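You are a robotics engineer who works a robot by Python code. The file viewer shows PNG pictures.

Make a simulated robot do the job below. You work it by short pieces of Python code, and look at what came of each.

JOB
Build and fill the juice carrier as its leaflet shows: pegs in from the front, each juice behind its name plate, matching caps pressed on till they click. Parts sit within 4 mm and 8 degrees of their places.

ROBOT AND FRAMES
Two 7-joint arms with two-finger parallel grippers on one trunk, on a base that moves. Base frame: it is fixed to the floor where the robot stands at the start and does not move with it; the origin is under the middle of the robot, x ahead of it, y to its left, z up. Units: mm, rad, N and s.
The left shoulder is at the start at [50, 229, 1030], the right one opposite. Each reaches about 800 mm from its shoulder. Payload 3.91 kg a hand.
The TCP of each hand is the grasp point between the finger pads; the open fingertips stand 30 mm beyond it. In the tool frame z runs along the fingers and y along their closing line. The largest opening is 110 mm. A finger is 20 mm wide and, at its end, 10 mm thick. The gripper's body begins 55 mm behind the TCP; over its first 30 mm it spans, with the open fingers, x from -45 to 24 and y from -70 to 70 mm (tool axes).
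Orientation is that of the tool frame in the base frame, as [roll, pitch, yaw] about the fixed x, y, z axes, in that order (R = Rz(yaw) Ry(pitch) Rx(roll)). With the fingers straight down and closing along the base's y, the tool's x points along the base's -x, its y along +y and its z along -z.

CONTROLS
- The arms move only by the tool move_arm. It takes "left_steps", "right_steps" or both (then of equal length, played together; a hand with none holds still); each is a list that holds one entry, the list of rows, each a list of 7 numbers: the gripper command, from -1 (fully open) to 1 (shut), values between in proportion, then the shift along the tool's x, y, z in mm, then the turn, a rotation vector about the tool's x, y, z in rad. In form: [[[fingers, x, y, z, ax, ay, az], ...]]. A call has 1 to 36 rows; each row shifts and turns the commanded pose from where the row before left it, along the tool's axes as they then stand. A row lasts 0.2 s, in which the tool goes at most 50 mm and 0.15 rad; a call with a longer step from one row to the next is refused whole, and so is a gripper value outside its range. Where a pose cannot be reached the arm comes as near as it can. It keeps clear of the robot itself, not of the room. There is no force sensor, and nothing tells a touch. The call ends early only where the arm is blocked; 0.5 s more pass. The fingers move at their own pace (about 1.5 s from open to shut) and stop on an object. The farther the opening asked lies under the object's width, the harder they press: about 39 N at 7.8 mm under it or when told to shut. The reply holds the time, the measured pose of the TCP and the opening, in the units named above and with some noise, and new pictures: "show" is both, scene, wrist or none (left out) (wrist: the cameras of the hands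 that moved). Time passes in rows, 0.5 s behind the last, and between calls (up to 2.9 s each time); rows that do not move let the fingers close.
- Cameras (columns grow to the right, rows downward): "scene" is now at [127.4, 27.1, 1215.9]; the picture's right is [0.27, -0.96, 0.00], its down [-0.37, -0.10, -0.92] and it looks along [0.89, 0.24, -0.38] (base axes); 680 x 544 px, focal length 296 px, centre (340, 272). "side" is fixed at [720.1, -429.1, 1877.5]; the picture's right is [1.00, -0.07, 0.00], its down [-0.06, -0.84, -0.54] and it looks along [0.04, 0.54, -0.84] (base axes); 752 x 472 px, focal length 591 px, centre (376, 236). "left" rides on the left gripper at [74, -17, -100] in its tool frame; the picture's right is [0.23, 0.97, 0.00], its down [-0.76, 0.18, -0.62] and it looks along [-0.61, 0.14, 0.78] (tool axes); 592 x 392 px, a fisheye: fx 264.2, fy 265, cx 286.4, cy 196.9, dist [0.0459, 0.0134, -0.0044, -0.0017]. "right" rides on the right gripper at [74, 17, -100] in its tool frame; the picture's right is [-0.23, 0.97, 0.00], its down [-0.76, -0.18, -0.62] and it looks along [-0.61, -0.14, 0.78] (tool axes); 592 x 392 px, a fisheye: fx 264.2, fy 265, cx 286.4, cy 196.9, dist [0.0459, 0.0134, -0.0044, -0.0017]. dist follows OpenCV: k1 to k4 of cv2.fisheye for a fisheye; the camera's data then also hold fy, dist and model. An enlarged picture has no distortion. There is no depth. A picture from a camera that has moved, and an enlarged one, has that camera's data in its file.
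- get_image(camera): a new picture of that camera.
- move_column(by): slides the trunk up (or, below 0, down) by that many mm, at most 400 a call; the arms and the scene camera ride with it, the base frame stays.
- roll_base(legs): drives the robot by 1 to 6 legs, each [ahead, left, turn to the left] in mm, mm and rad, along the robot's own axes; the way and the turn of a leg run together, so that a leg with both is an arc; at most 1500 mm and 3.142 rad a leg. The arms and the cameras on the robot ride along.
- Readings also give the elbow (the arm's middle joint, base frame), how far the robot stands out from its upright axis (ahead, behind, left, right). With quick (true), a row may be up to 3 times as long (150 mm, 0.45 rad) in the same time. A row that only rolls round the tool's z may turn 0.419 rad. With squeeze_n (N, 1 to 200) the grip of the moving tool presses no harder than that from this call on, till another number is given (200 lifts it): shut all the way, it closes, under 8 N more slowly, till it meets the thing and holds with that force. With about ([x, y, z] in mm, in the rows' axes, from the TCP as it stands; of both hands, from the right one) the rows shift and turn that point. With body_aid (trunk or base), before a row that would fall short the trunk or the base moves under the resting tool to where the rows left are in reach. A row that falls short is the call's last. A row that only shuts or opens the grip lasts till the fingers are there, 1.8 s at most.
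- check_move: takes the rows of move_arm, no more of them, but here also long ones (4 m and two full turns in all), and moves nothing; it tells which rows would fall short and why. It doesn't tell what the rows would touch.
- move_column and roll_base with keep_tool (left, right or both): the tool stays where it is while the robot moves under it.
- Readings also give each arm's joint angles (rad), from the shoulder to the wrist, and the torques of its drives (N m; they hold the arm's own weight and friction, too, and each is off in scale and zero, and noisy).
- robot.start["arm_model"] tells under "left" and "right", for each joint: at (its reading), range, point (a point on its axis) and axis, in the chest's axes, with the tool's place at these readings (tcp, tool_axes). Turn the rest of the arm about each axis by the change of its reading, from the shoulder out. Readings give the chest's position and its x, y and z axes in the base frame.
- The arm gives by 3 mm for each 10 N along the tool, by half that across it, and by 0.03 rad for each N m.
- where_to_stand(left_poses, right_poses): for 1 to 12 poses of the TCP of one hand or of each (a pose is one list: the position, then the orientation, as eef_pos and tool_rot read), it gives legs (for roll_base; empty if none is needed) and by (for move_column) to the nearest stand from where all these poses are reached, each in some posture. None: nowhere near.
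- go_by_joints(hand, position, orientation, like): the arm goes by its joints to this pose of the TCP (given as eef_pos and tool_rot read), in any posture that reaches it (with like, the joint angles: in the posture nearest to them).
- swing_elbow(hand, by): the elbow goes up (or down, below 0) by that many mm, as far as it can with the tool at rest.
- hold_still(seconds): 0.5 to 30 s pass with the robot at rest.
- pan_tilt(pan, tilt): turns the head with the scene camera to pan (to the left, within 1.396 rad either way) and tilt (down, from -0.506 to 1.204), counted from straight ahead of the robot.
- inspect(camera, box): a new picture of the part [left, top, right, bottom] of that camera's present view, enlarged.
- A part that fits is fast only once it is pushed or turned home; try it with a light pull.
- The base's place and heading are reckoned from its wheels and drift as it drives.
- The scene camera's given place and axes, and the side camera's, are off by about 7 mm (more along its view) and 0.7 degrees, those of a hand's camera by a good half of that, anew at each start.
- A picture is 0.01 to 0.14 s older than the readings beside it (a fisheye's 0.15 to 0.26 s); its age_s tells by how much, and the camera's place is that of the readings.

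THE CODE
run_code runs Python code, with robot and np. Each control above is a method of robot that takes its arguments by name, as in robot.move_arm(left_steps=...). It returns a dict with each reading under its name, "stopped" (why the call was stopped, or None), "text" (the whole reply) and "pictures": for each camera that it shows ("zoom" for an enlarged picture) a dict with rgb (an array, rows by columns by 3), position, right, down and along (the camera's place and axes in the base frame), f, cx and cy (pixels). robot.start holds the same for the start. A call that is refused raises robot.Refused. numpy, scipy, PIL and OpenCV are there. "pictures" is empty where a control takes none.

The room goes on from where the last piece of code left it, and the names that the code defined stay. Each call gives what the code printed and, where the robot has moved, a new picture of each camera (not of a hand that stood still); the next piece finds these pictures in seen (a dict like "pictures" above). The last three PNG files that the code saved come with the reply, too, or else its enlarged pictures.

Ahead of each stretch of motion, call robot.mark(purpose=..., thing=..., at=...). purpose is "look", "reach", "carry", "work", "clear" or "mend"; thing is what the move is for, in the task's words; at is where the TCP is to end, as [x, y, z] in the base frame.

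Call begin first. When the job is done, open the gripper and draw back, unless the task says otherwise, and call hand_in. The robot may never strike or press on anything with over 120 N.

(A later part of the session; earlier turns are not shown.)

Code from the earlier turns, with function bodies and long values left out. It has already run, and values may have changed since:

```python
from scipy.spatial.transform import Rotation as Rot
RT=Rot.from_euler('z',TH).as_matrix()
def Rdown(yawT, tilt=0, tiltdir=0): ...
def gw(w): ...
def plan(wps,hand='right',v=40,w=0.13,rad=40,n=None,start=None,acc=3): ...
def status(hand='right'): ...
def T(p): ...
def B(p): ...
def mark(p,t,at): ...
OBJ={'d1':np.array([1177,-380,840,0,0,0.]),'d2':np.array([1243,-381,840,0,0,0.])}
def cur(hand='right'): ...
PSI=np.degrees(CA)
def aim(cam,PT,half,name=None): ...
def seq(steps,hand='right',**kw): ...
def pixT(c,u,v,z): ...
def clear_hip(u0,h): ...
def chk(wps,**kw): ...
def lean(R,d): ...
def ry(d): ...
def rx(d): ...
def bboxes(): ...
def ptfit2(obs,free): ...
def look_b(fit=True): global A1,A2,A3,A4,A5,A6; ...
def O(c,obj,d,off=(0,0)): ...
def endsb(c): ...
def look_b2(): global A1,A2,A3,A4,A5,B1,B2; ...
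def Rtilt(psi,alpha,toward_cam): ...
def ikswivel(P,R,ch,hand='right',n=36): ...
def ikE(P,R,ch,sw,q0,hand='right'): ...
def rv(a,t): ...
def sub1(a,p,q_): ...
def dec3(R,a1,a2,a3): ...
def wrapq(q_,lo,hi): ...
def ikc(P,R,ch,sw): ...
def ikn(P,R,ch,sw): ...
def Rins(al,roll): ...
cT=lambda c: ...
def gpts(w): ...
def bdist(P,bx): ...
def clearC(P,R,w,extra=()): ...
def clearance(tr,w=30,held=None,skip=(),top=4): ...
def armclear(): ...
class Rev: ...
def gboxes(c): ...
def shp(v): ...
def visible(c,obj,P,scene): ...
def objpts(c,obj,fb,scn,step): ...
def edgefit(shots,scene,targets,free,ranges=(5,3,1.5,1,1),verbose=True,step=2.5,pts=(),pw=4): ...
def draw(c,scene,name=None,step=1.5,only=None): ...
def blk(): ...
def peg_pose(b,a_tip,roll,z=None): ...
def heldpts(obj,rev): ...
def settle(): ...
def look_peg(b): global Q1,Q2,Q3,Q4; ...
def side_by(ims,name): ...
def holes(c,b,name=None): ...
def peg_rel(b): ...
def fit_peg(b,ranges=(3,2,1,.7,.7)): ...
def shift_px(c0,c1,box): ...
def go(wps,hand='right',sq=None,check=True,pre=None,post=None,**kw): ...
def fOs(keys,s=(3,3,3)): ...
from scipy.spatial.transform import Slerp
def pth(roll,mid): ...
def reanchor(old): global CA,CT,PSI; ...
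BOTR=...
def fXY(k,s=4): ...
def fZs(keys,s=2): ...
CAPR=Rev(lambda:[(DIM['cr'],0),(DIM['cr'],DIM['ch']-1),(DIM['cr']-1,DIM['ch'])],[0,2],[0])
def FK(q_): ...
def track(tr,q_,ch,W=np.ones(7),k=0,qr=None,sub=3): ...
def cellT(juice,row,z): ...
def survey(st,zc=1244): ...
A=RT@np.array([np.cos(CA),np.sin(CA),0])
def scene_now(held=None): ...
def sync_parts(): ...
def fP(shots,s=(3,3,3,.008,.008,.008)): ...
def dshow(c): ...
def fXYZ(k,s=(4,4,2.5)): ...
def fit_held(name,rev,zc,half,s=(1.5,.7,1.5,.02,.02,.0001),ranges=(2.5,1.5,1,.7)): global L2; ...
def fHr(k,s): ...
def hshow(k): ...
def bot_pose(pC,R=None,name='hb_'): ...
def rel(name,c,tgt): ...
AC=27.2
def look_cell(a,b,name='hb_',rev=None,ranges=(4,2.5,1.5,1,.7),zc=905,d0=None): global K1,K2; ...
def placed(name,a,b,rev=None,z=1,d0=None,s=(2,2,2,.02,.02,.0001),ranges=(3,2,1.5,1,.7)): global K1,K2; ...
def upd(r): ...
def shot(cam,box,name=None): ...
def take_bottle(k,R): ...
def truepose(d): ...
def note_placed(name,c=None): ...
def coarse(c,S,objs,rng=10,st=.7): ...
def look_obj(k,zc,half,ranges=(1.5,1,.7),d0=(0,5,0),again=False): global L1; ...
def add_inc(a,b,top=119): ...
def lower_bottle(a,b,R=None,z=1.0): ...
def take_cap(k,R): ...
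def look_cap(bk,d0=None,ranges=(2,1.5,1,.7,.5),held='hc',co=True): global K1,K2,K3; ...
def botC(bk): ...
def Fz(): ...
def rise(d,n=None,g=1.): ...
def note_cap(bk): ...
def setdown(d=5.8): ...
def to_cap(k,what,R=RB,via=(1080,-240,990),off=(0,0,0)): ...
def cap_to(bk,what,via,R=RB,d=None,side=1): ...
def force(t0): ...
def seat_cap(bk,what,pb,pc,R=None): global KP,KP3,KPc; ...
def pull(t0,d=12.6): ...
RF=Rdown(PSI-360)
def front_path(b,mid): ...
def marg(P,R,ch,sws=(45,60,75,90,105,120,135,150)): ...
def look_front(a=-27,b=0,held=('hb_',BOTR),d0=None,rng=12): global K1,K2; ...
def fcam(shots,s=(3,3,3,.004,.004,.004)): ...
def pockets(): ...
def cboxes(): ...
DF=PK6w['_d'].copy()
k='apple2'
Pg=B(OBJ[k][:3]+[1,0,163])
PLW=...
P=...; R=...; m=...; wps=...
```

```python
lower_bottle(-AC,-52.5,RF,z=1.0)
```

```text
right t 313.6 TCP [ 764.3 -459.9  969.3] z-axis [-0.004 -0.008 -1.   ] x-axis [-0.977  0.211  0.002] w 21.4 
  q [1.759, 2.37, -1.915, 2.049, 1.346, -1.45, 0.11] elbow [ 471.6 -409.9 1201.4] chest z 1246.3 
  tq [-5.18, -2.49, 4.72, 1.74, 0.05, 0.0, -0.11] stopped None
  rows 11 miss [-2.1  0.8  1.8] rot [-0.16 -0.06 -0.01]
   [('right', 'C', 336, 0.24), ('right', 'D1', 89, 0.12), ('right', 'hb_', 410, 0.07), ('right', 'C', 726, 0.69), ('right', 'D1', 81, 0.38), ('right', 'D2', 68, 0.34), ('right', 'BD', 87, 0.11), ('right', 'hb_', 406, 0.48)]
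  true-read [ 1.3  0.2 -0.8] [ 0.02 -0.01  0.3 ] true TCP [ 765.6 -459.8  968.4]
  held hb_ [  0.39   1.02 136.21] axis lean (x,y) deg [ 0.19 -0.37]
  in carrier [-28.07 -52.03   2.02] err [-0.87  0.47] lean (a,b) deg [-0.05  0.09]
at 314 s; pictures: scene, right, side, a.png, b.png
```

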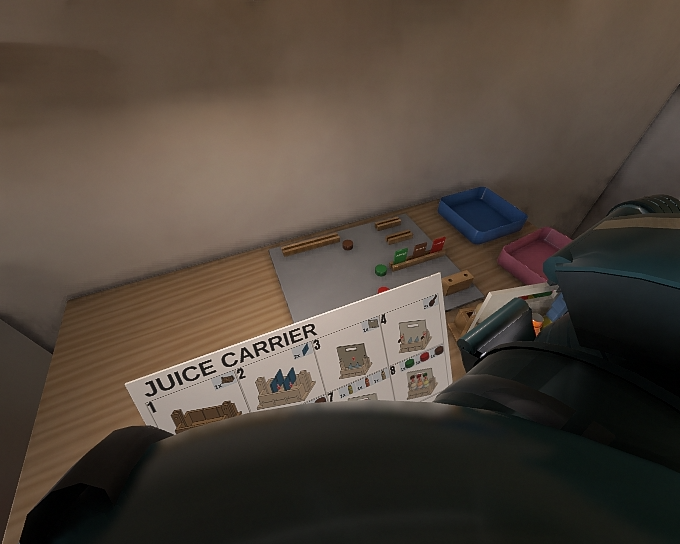

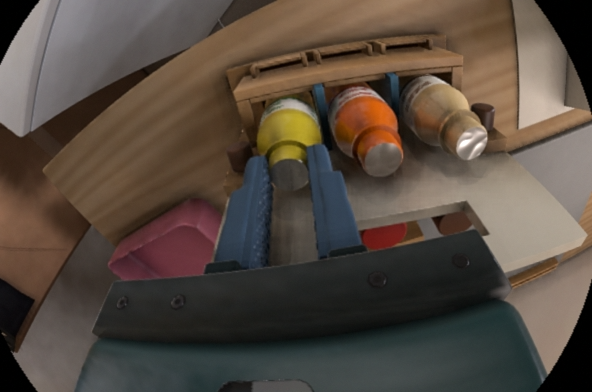

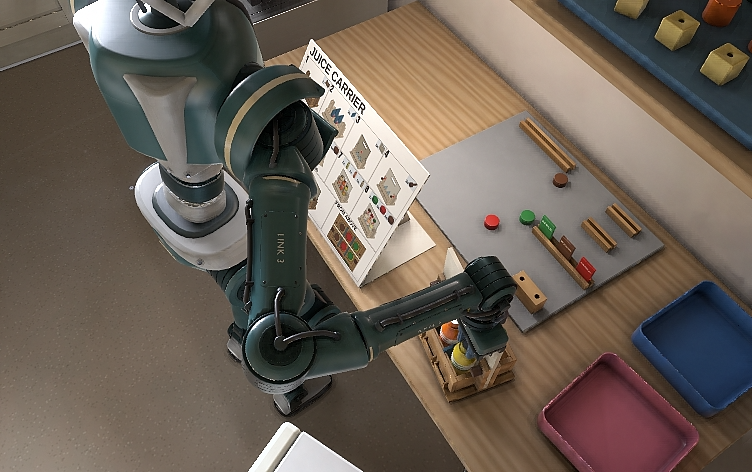

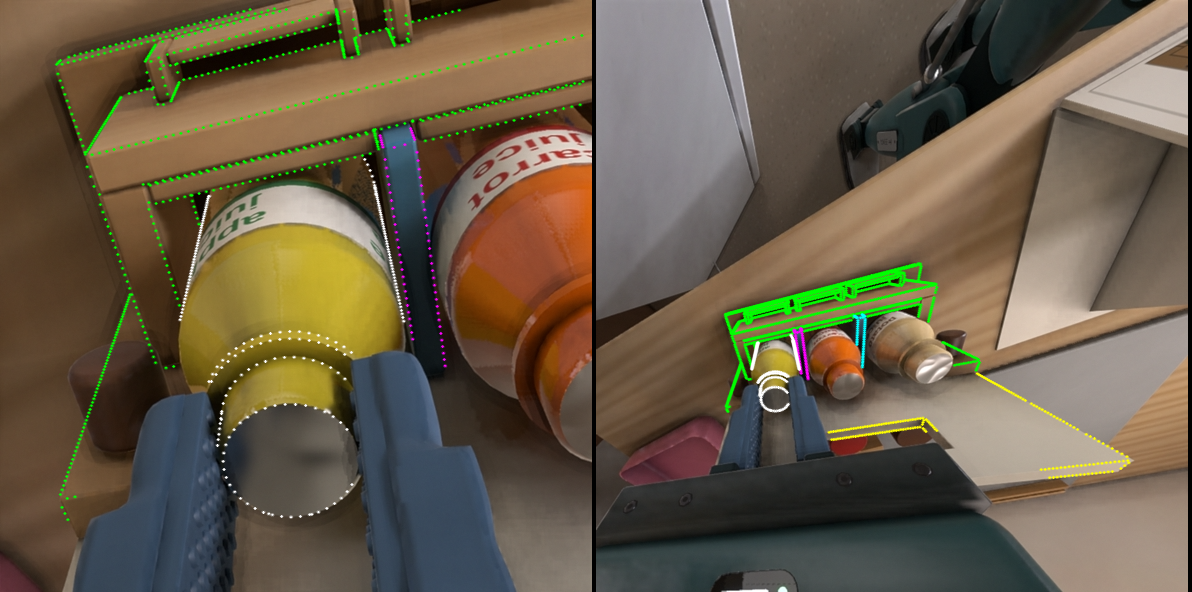

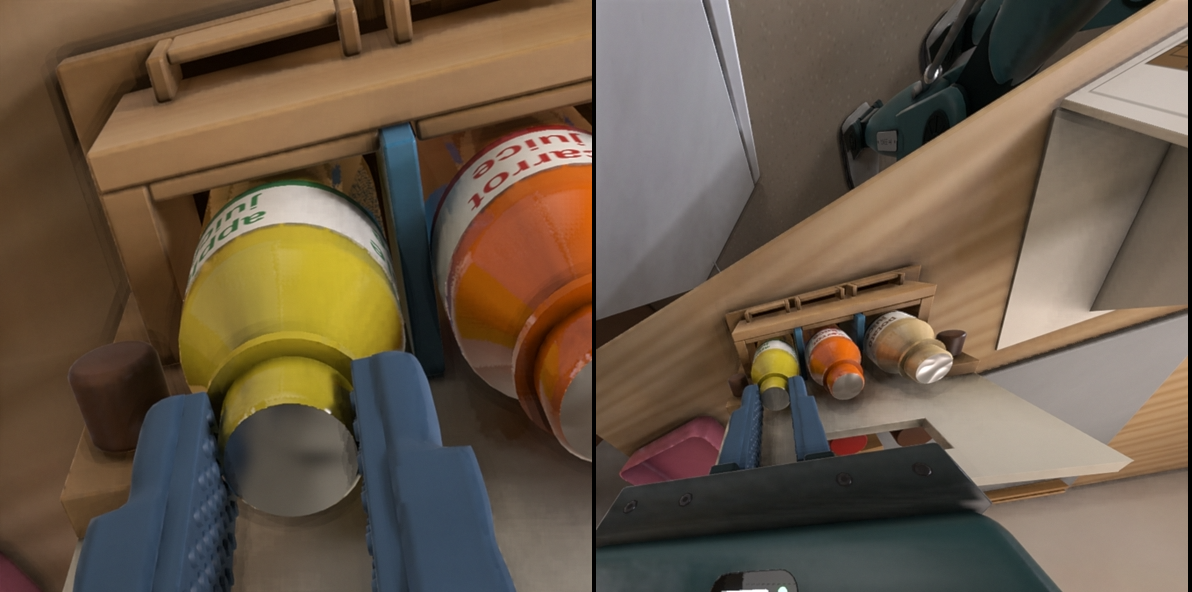

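```python
note_placed('appleF');add_inc(-28,-52)
def to_cap_f(k,what,R,via,off=(0,0,0),pre=None,d0=(-2,4,0)):
    P,R0=cur();Pg=B(OBJ[k][:3]+[0,0,8]+np.array(off))-R@np.array([0,0,50.]);Rm=Slerp([0,1],Rot.from_matrix([R0,R]))(.75).as_matrix()
    wps=[(P+[0,0,22],R0,None,5,14),(np.r_[(P-4*A)[:2],1070],R0,gw(42),22),(B(via),Rm,gw(48),70),(Pg+[0,0,45]-RT@[6,3,0],R,None,25,38),(Pg,R,None,0,25)]
    m=clearance(plan(wps)[2:],48,top=4);mark('reach',what,T(Pg)-[0,0,25])
    if m>5 and go(wps,pre=pre): armclear();look_obj(k,10,32,d0=d0);return True
RG=Rdown(PSI-280);mark('clear','apple juice bottle',cellT('apple','front',1000))
to_cap_f('green2','green cap',RG,(1010,-305,1058),off=(2,-2,0),pre=gw(36))
```

```text
clear 17 [(('fing-', 'carrier'), 12, 0), (('fing+', 'carrier'), 13, 0), (('tip-', 'plates'), 13, 14), (('tip-', 'carrier'), 13, 0)]
right t 318.7 TCP [1087.6 -272.5  889.5] z-axis [-0.003  0.002 -1.   ] x-axis [-0.388 -0.922 -0.   ] w 47.4 
  q [1.37, 1.07, -1.824, 1.339, 1.578, -1.134, -0.71] elbow [ 834.8 -375.8 1207.1] chest z 1245.9 
  tq [9.73, 1.89, 5.21, 1.37, -0.03, -0.03, -0.07] stopped None
  rows 20 miss [ 1.3 -5.7 -1. ] rot [ 0.09  0.17 -0.69]
  forearm [('leaflet5', 112), ('board', 132)]  upper [('leaflet5', 110), ('board', 138)]
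   [('right', 'green2', 216, 0.12)]
  true-read [-2.5  7.7  0.5] [0. 0. 0.] true TCP [1084.9 -264.7  890.3]
green2 in tool [ 0.4  0.5 57.8]
at 319 s; pictures: scene, right, side, a.png
```

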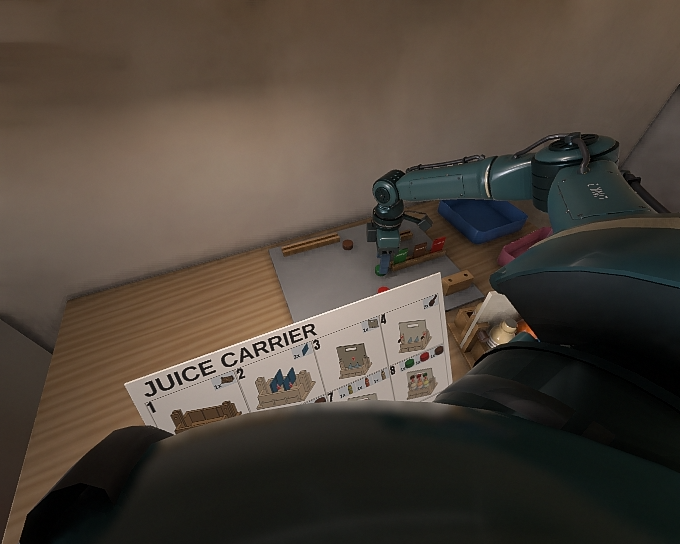

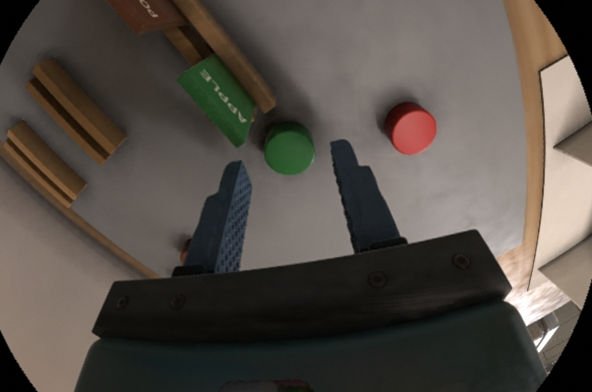

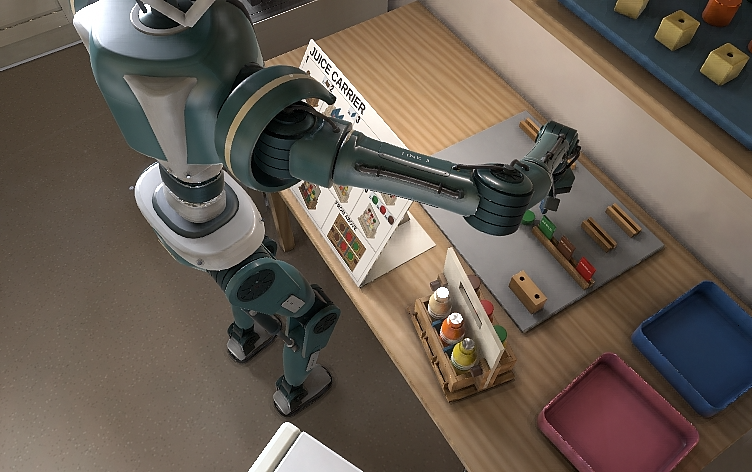

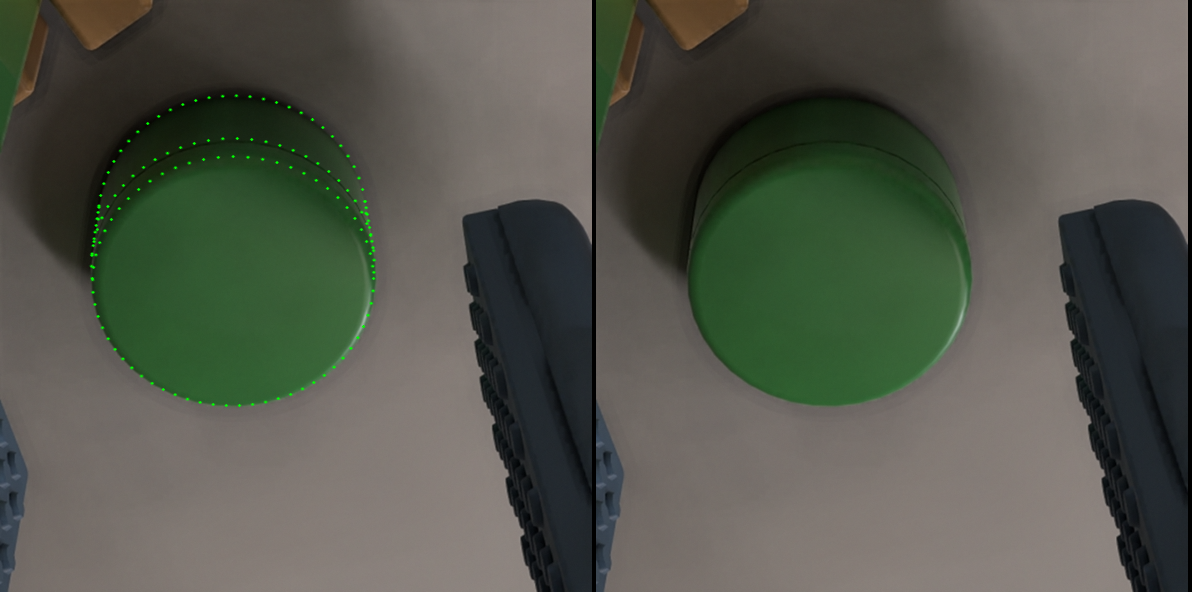

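```python
PLX=aim('right',[1089,-325,870],48);fP([PLX])[1](L1['_d'].copy());PLS=aim('scene',[1089,-380,870],95)
def cap_to_f(bk,what,via,R=RF,d=(1,2,-.5)):
    cur();truepose(d);P,R0=cur();pb=botC(bk);Ph,Rh=bot_pose(pb+[-2,0,131],R,name='hc');bx=min(pb[1],15)
    Rm=Slerp([0,1],Rot.from_matrix([R0,Rh]))(.4).as_matrix()
    wps=[(P+[0,0,45],R0,None,15,25),(B(via),Rm,None,70),(*bot_pose([30,bx+12,212],R,name='hc'),None,30),(*bot_pose([-38,(bx+pb[1])/2,208],R,name='hc'),None,24,32),(Ph,Rh,None,0,24)]
    m=clearance(plan(wps)[2:],30,heldpts('hc',CAPR),top=4);mark('carry',what,T(Ph)-[0,0,26])
    if m>4 and go(wps): armclear();return look_cap(bk,d0=DF)
if take_cap('green2',RG): r=cap_to_f('appleF','green cap',(1020,-300,1050),d=(0,4,-.5))
```

```text
right t 321.2 TCP [1085.2 -270.4  864.1] z-axis [ 0.004 -0.001 -1.   ] x-axis [-0.373 -0.928 -0.001] w 29.6 
  q [1.312, 1.045, -1.826, 1.309, 1.562, -1.07, -0.723] elbow [ 838.4 -371.  1196.4] chest z 1245.9 
  tq [9.37, 1.92, 4.91, 0.97, 0.02, -0.12, -0.13] stopped None
  rows 6 miss [ 1.  -5.7 -0.9] rot [-0.06 -0.23  0.26]
   [('right', 'hc', 177, 0.12)]
  held hc [-0.41  0.09 32.42] axis lean (x,y) deg [-0.15  0.01]
  clear 18 [(('held', 'carrier'), 10, 17), (('tip-', 'plates'), 13, 0), (('fing-', 'plates'), 14, 0), (('fing-', 'carrier'), 15, 17)]
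right t 326.1 TCP [ 764.6 -462.8  995.6] z-axis [-0.001  0.003 -1.   ] x-axis [-0.976  0.216  0.002] w 29.6 
  q [1.696, 2.37, -1.803, 2.061, 1.428, -1.489, 0.108] elbow [ 470.9 -409.  1217.5] chest z 1245.8 
  tq [-4.71, -1.49, 5.37, 2.12, -0.01, -0.1, -0.07] stopped None
  rows 20 miss [ 2.2 -3.5  0.8] rot [ 0.2   0.21 -0.31]
  forearm [('board', 129), ('shelf', 207)]  upper [('leaflet5', 192), ('leaflet4', 206)]
  true-read [ 0.7  1.2 -0.5] [0.19 0.   0.39] true TCP [ 765.5 -461.6  995.5]
  bottle [-28.07 -51.83   1.47]
  held hc [-0.08  0.12 32.3 ] axis lean (x,y) deg [-0.08 -0.02]
  in carrier [-27.08 -53.42 133.02] err [ 0.99 -1.58] lean (a,b) deg [ 0.2  -0.37]
  cap base over bottle foot 131.54
at 327 s; pictures: scene, right, side, a.png, b.png
```

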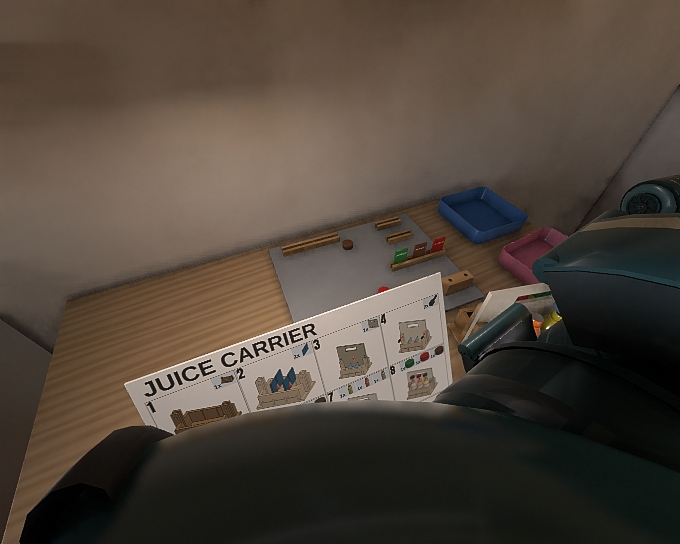

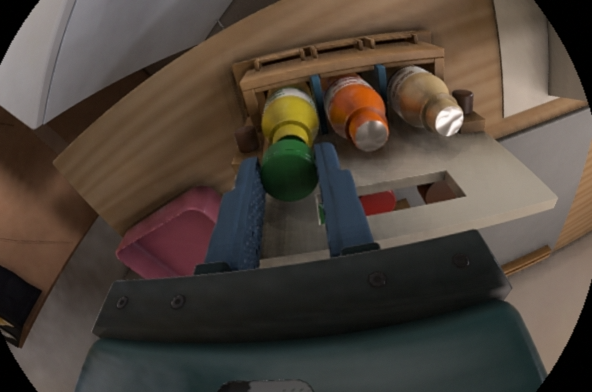

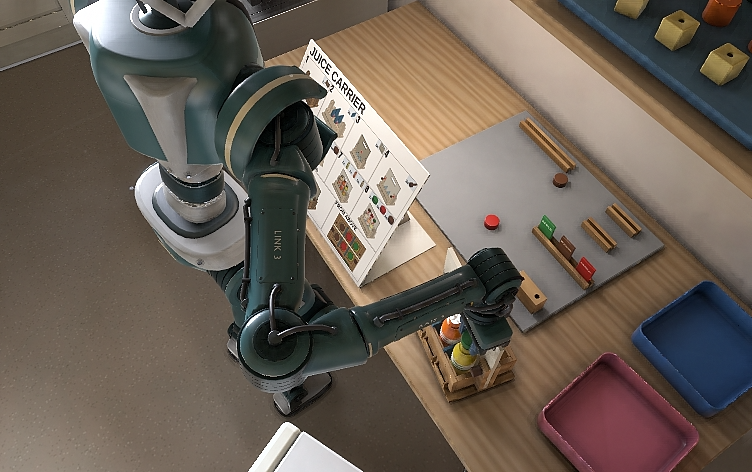

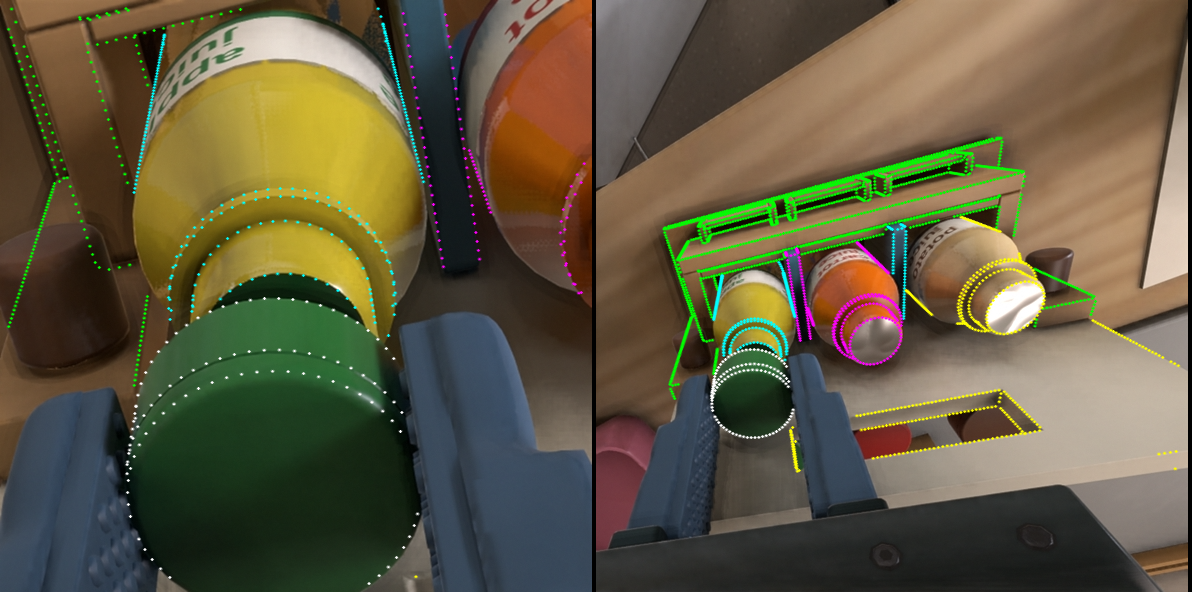

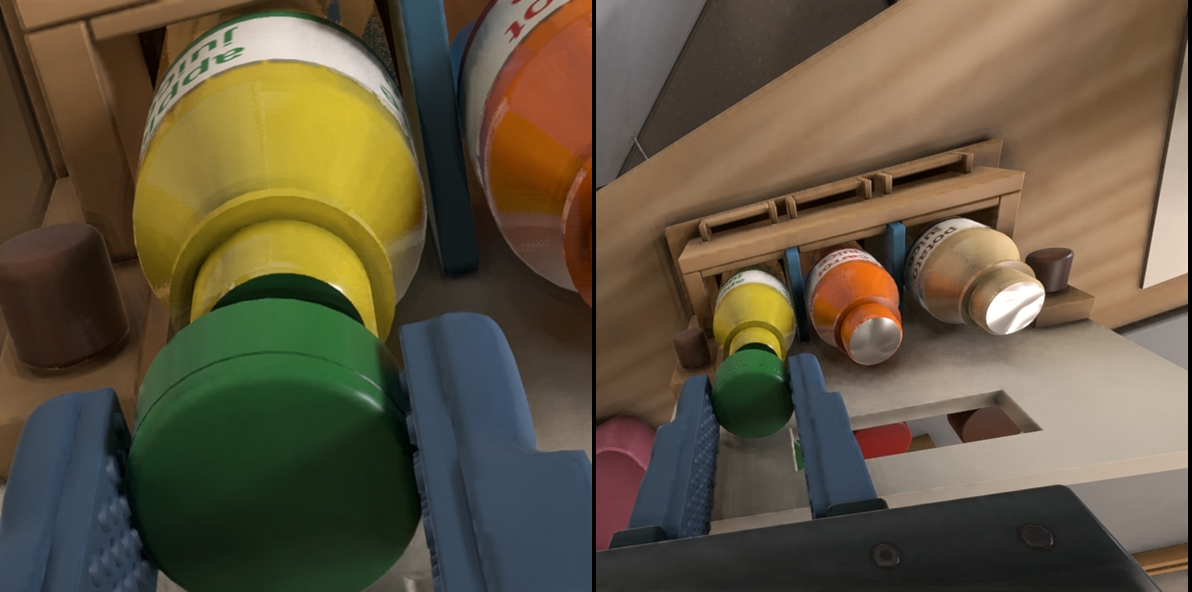

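```python
t0=seat_cap('appleF','green cap',*r,R=RF)
if t0 is not None: pull(t0)
```

```text
right t 327.7 TCP [ 763.  -461.7  984.5] z-axis [ 0.    -0.006 -1.   ] x-axis [-0.977  0.215 -0.002] w 29.6 
  q [1.695, 2.37, -1.841, 2.066, 1.398, -1.45, 0.117] elbow [ 469.2 -409.9 1214.8] chest z 1245.8 
  tq [-5.05, -2.05, 5.34, 1.81, 0.01, -0.05, -0.08] stopped None
  rows 4 miss [-2.1 -1.2  0.3] rot [-0.33  0.05 -0.27]
  true-read [ 1.9  0.7 -0.4] [ 0.14 -0.07  0.39] true TCP [ 765.  -461.   984.4]
  bottle [-28.13 -51.83   1.64]
  held hc [-0.03  0.13 32.12] axis lean (x,y) deg [-0.03 -0.04]
  in carrier [-27.52 -53.26 122.11] err [ 0.6  -1.42] lean (a,b) deg [-0.14  0.17]
  cap base over bottle foot 120.47
right t 328.9 TCP [ 763.8 -462.3  983.5] z-axis [ 0.003 -0.009 -1.   ] x-axis [-0.976  0.216 -0.005] w 29.6 
  q [1.696, 2.37, -1.847, 2.065, 1.395, -1.447, 0.119] elbow [ 469.2 -409.9 1214.8] chest z 1245.8 
  tq [-4.81, -1.58, 5.41, 1.94, -0.01, -0.01, -0.1] stopped None
  rows 2 miss [-1.1 -2.3  0.3] rot [-0.48 -0.16 -0.32]
  true-read [ 1.4  1.4 -0.6] [0.24 0.03 0.4 ] true TCP [ 765.2 -460.8  983. ]
  bottle [-28.17 -51.84   1.73]
  held hc [ 0.04  0.13 32.01] axis lean (x,y) deg [ 0.   -0.05]
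  in carrier [-27.5  -53.04 120.81] err [ 0.67 -1.21] lean (a,b) deg [-0.21  0.19]
  cap base over bottle foot 119.09
right t 330.7 TCP [ 762.7 -458.9  974.4] z-axis [-0.001  0.002 -1.   ] x-axis [-0.976  0.216  0.002] w 29.6 
  q [1.696, 2.365, -1.876, 2.054, 1.393, -1.424, 0.117] elbow [ 470.5 -410.7 1214.3] chest z 1245.8 
  tq [-4.85, -2.11, 5.02, 2.35, 0.01, -0.14, -0.07] stopped None
  rows 5 miss [-2.3  1.2  0.5] rot [ 0.18  0.06 -0.29]
F at 110: 0.9
right t 332.3 TCP [ 762.9 -461.7  969.5] z-axis [-0.003 -0.005 -1.   ] x-axis [-0.977  0.213  0.002] w 29.6 
  q [1.728, 2.363, -1.916, 2.042, 1.361, -1.415, 0.115] elbow [ 474.2 -411.4 1207.8] chest z 1249.0 
  tq [-5.81, -2.01, 1.24, 1.2, 0.13, 0.26, -0.11] stopped None
  rows 7 miss [ 0.3 -2.7  7.3] rot [-0.39  0.08  0.13]
moved 5.0 F 13.1
  true-read [ 2.3  1.8 -1.5] [ 0.24 -0.06  0.32] true TCP [ 765.3 -459.8  967.9]
  bottle [-28.49 -51.87   1.87]
  held hc [ 0.04  0.14 32.09] axis lean (x,y) deg [ 0.04 -0.08]
  in carrier [-27.79 -51.97 105.6 ] err [ 0.7 -0.1] lean (a,b) deg [ 0.08 -0.01]
  cap base over bottle foot 103.73
right t 334.2 TCP [ 762.7 -461.6  973.4] z-axis [-0.001  0.004 -1.   ] x-axis [-0.976  0.216  0.002] w 29.6 
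  q [1.717, 2.367, -1.895, 2.046, 1.379, -1.426, 0.108] elbow [ 468.7 -411.6 1215.4] chest z 1248.2 
  tq [-5.24, -2.16, 5.59, 2.0, 0.13, -0.24, -0.16] stopped None
  rows 6 miss [-2.5 -1.7 -7.1] rot [ 0.27 -0.08 -0.45]
rose 3.9 F -1.9
at 335 s; pictures: scene, right, side, a.png, b.png, c.png
```

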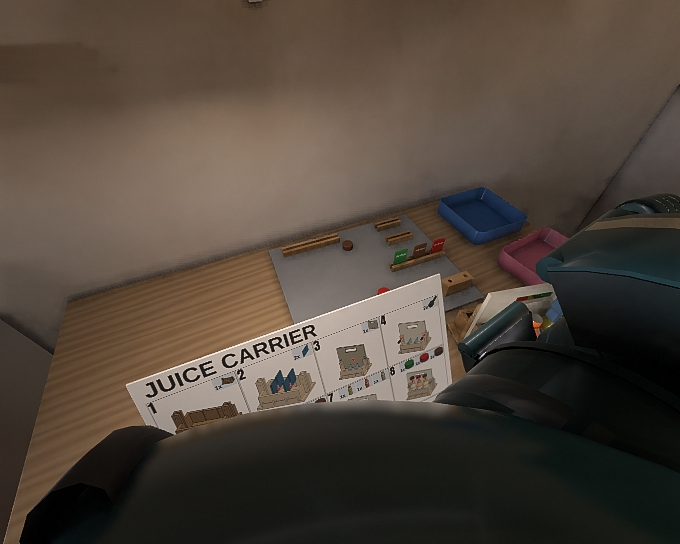

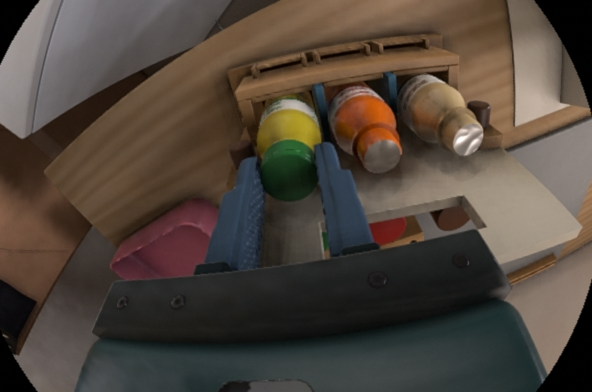

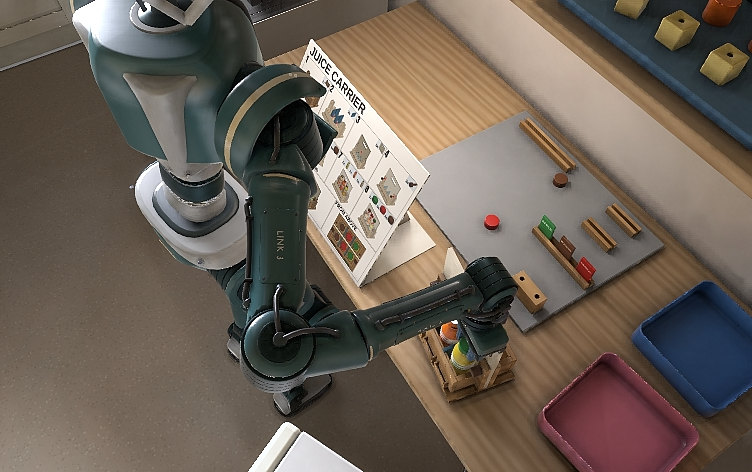

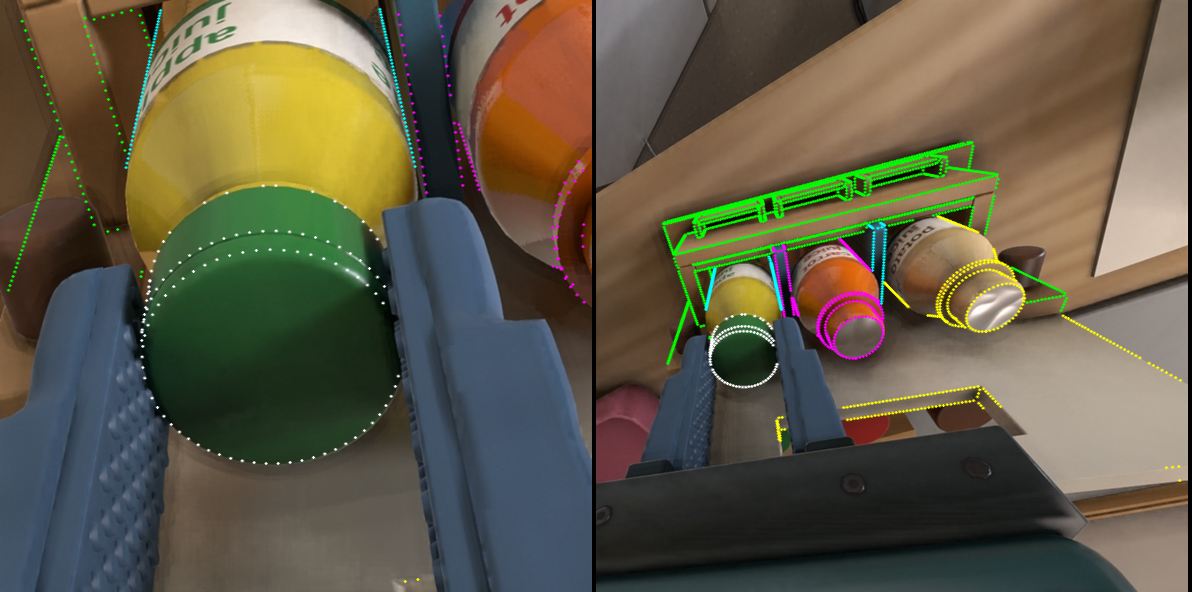

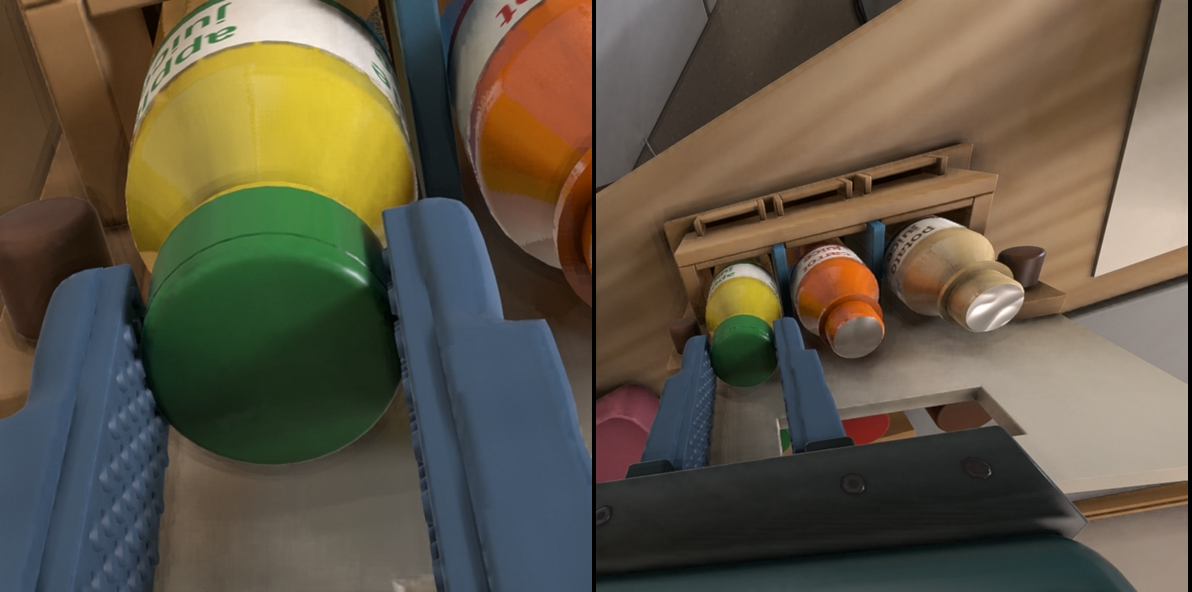

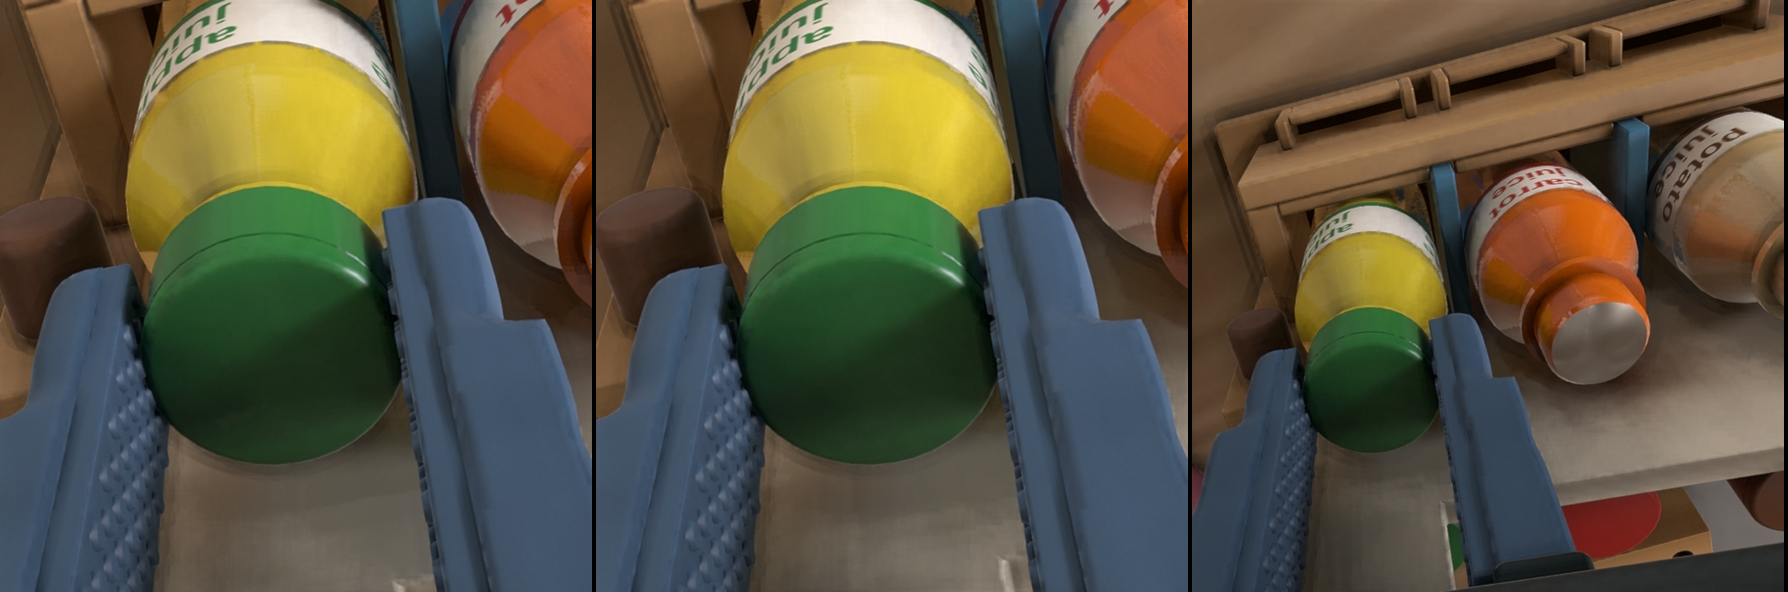

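```python
note_cap('appleF');mark('clear','green cap',cellT('apple','front',1000));setdown(5.0);cur();truepose((1.5,1,-.7))
RR=Rdown(PSI-338)
to_cap_f('red2','red cap',RR,(965,-285,1058),off=(2,-2,0))
```

```text
clear 16 [(('fing+', 'carrier'), 14, 0), (('fing-', 'carrier'), 14, 0), (('tip+', 'carrier'), 15, 0), (('tip-', 'carrier'), 15, 0)]
right t 339.6 TCP [1015.9 -237.7  891.1] z-axis [-0.003 -0.002 -1.   ] x-axis [-0.986 -0.169  0.004] w 47.7 
  q [1.344, 1.21, -1.826, 1.712, 1.415, -1.126, 0.56] elbow [ 802.7 -405.1 1213.1] chest z 1247.0 
  tq [7.44, 2.2, 5.35, 1.84, 0.03, -0.02, -0.16] stopped None
  rows 18 miss [-0.2  0.1  0.6] rot [-0.1   0.2  -0.12]
  forearm [('leaflet5', 76), ('leaflet4', 94)]  upper [('leaflet5', 129), ('board', 143)]
   [('right', 'red2', 219, 0.07)]
  true-read [-1.7  4.   0.1] [-0.  0.  0.] true TCP [1014.2 -233.8  891.2]
red2 in tool [ 0.3 -1.9 58.7]
at 340 s; pictures: scene, right, side, a.png
```

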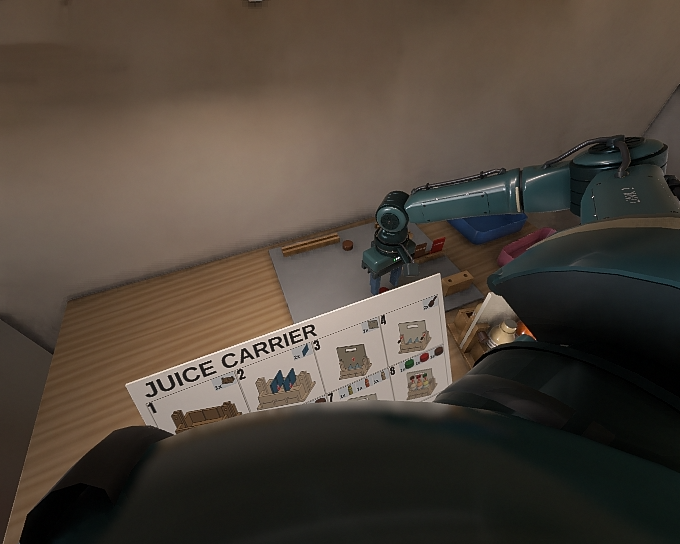

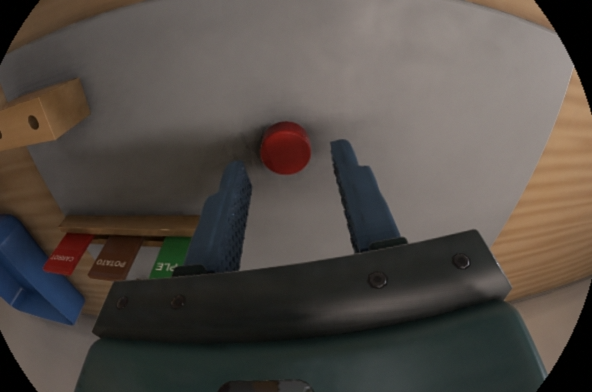

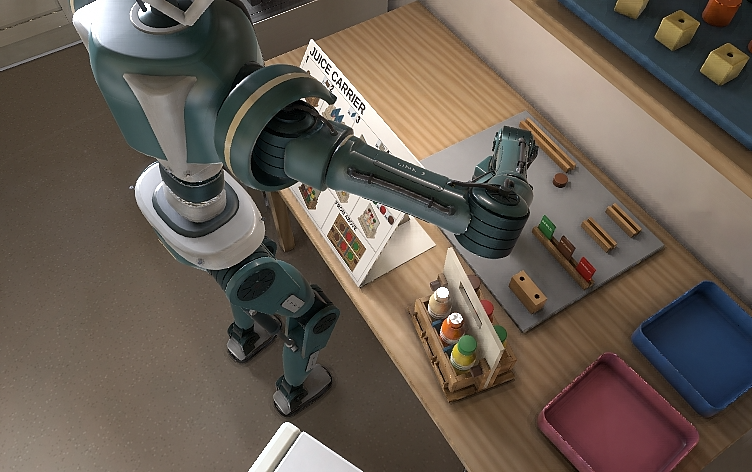

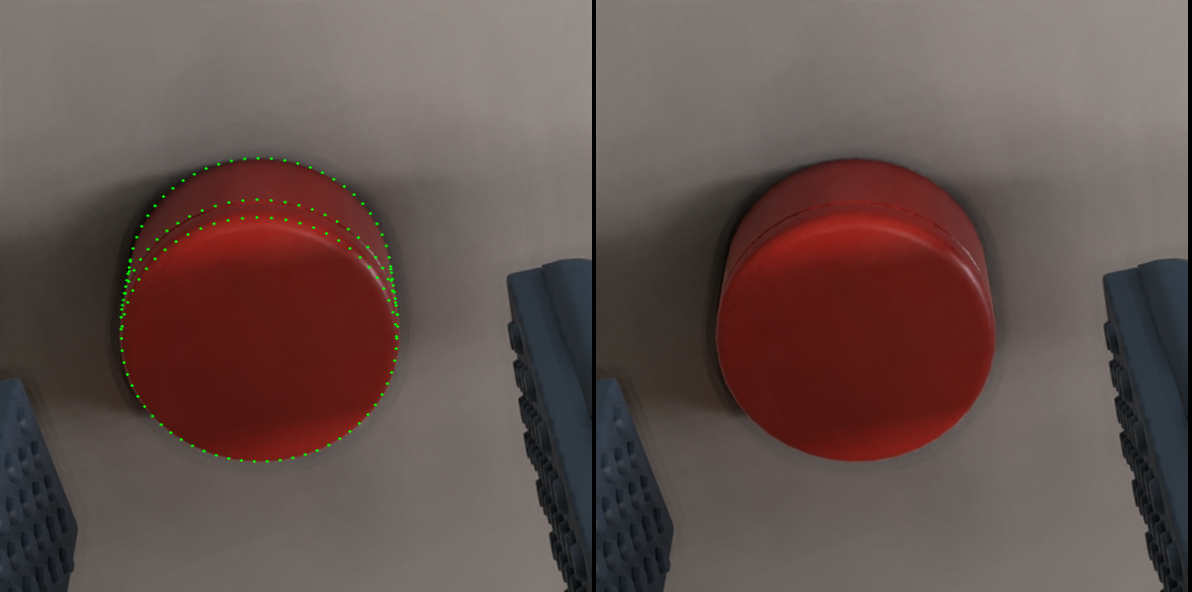

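```python
PLY=shot('right',[30,190,210,300]);fP([PLY])[1](L1['_d'].copy())
if take_cap('red2',RR): r=cap_to_f('carrotF','red cap',(985,-275,1055),d=(1,2,-.5))
```

```text
right t 342.1 TCP [1015.  -240.3  863.2] z-axis [-0.005 -0.    -1.   ] x-axis [-0.985 -0.171  0.005] w 29.5 
  q [1.285, 1.178, -1.834, 1.662, 1.398, -1.061, 0.553] elbow [ 804.7 -397.1 1202. ] chest z 1247.0 
  tq [8.18, 2.78, 5.09, 1.89, 0.0, -0.13, -0.14] stopped None
  rows 7 miss [ 0.9 -4.5 -1.8] rot [-0.01  0.28  0.04]
   [('right', 'hc', 174, 0.1)]
  held hc [-1.29  0.15 31.2 ] axis lean (x,y) deg [ 0.07 -0.01]
  clear 16 [(('held', 'carrier'), 9, 15), (('fing+', 'carrier'), 15, 15), (('fing-', 'carrier'), 15, 15), (('tip+', 'carrier'), 15, 15)]
right t 346.7 TCP [ 772.  -413.7  992. ] z-axis [ 0.001 -0.003 -1.   ] x-axis [-0.978  0.207 -0.002] w 29.5 
  q [1.703, 2.358, -1.843, 2.218, 1.386, -1.485, 0.271] elbow [ 473.3 -411.5 1211.4] chest z 1245.2 
  tq [-4.28, -1.81, 5.19, 2.3, 0.01, -0.06, -0.1] stopped None
  rows 18 miss [-1.  -3.7 -2.3] rot [-0.16 -0.14  0.24]
  forearm [('board', 126), ('leaflet5', 179)]  upper [('leaflet5', 192), ('leaflet4', 206)]
  true-read [1.3 0.8 0.4] [ 0.22 -0.02  0.43] true TCP [ 773.3 -412.9  992.3]
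  bottle [-27.36  -1.25   2.11]
  held hc [-1.23  0.12 31.11] axis lean (x,y) deg [ 0.11 -0.04]
  in carrier [-28.44  -4.24 130.95] err [-1.09 -2.99] lean (a,b) deg [-0.2  -0.14]
  cap base over bottle foot 128.84
at 347 s; pictures: scene, right, side, a.png, b.png
```

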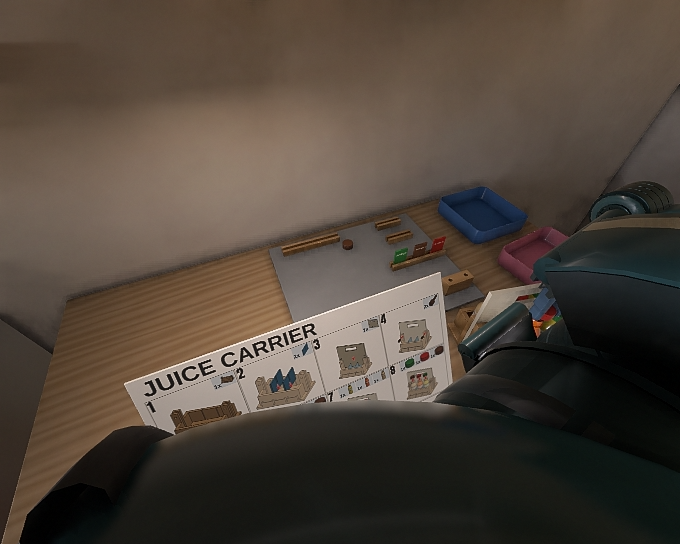

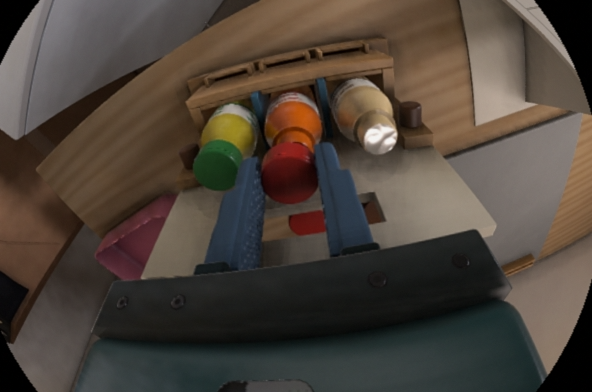

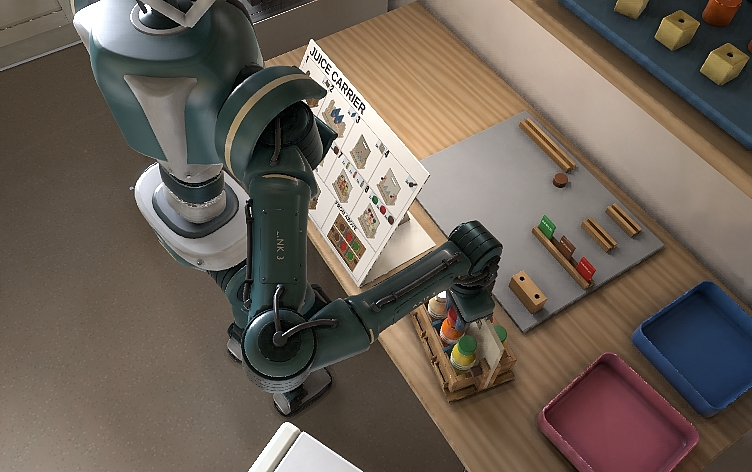

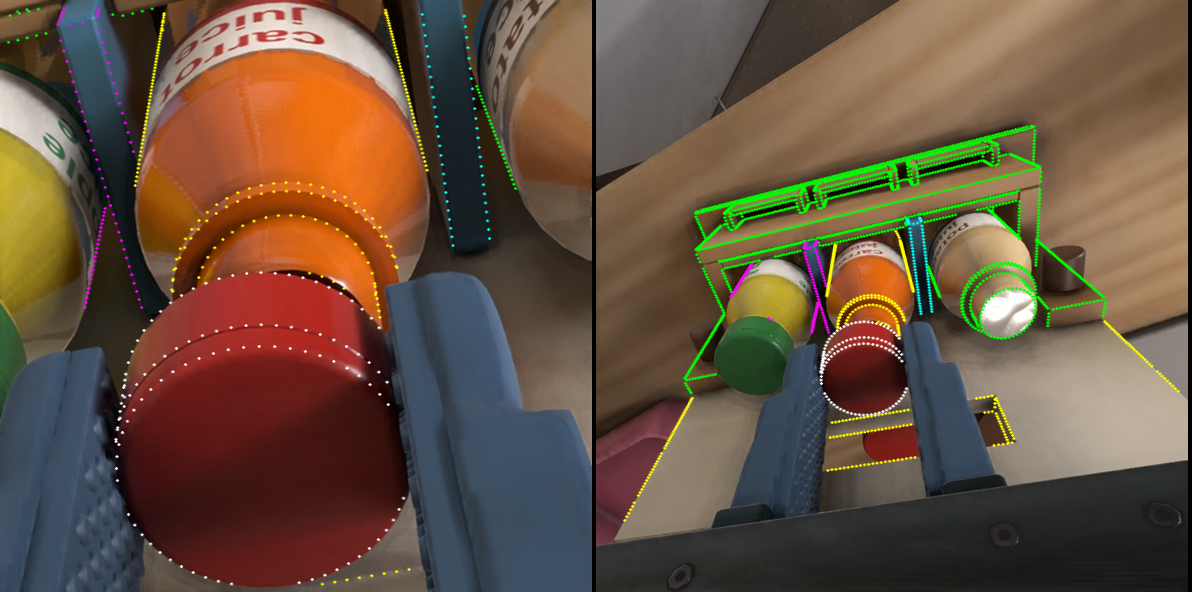

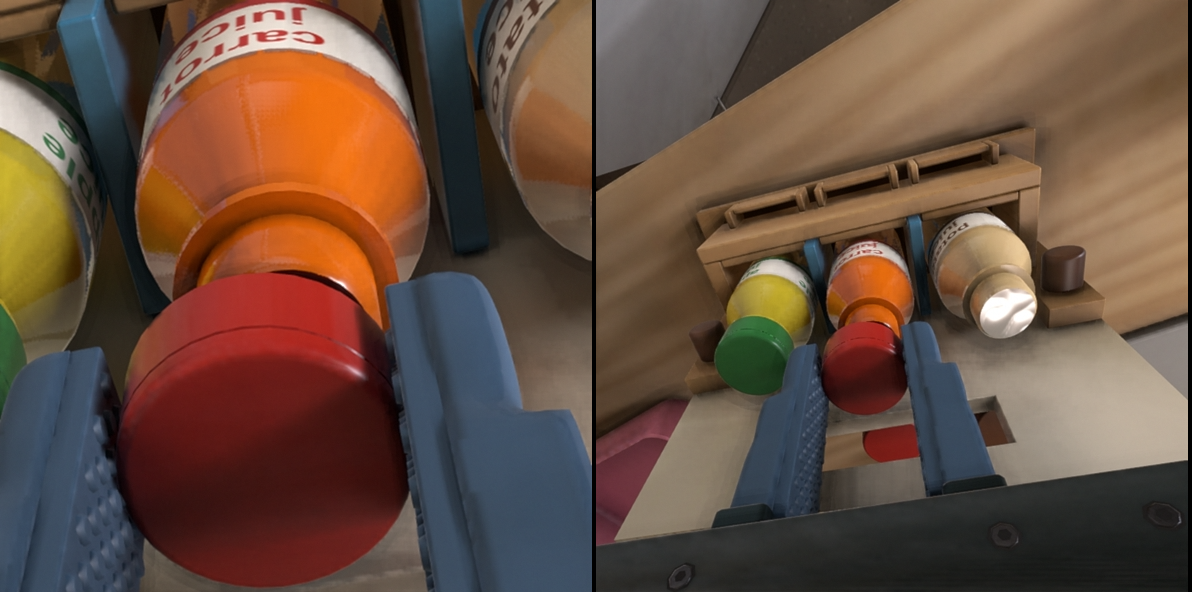

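```python
print(r)
status()
```

```text
(array([-27.356,  -1.252,   2.111]), array([-28.442,  -4.242, 130.951]))
right t 347.2 TCP [ 773.3 -412.9  992.3] z-axis [ 0.002  0.001 -1.   ] x-axis [-0.98   0.199 -0.002] w 29.5 
  q [1.703, 2.36, -1.843, 2.218, 1.386, -1.485, 0.271] elbow [ 470.3 -412.9 1214.4] chest z 1245.2 
  tq [-4.7, -1.06, 5.12, 2.5, 0.05, -0.1, -0.12] stopped None
at 347 s; pictures: none, as the robot has not moved
```

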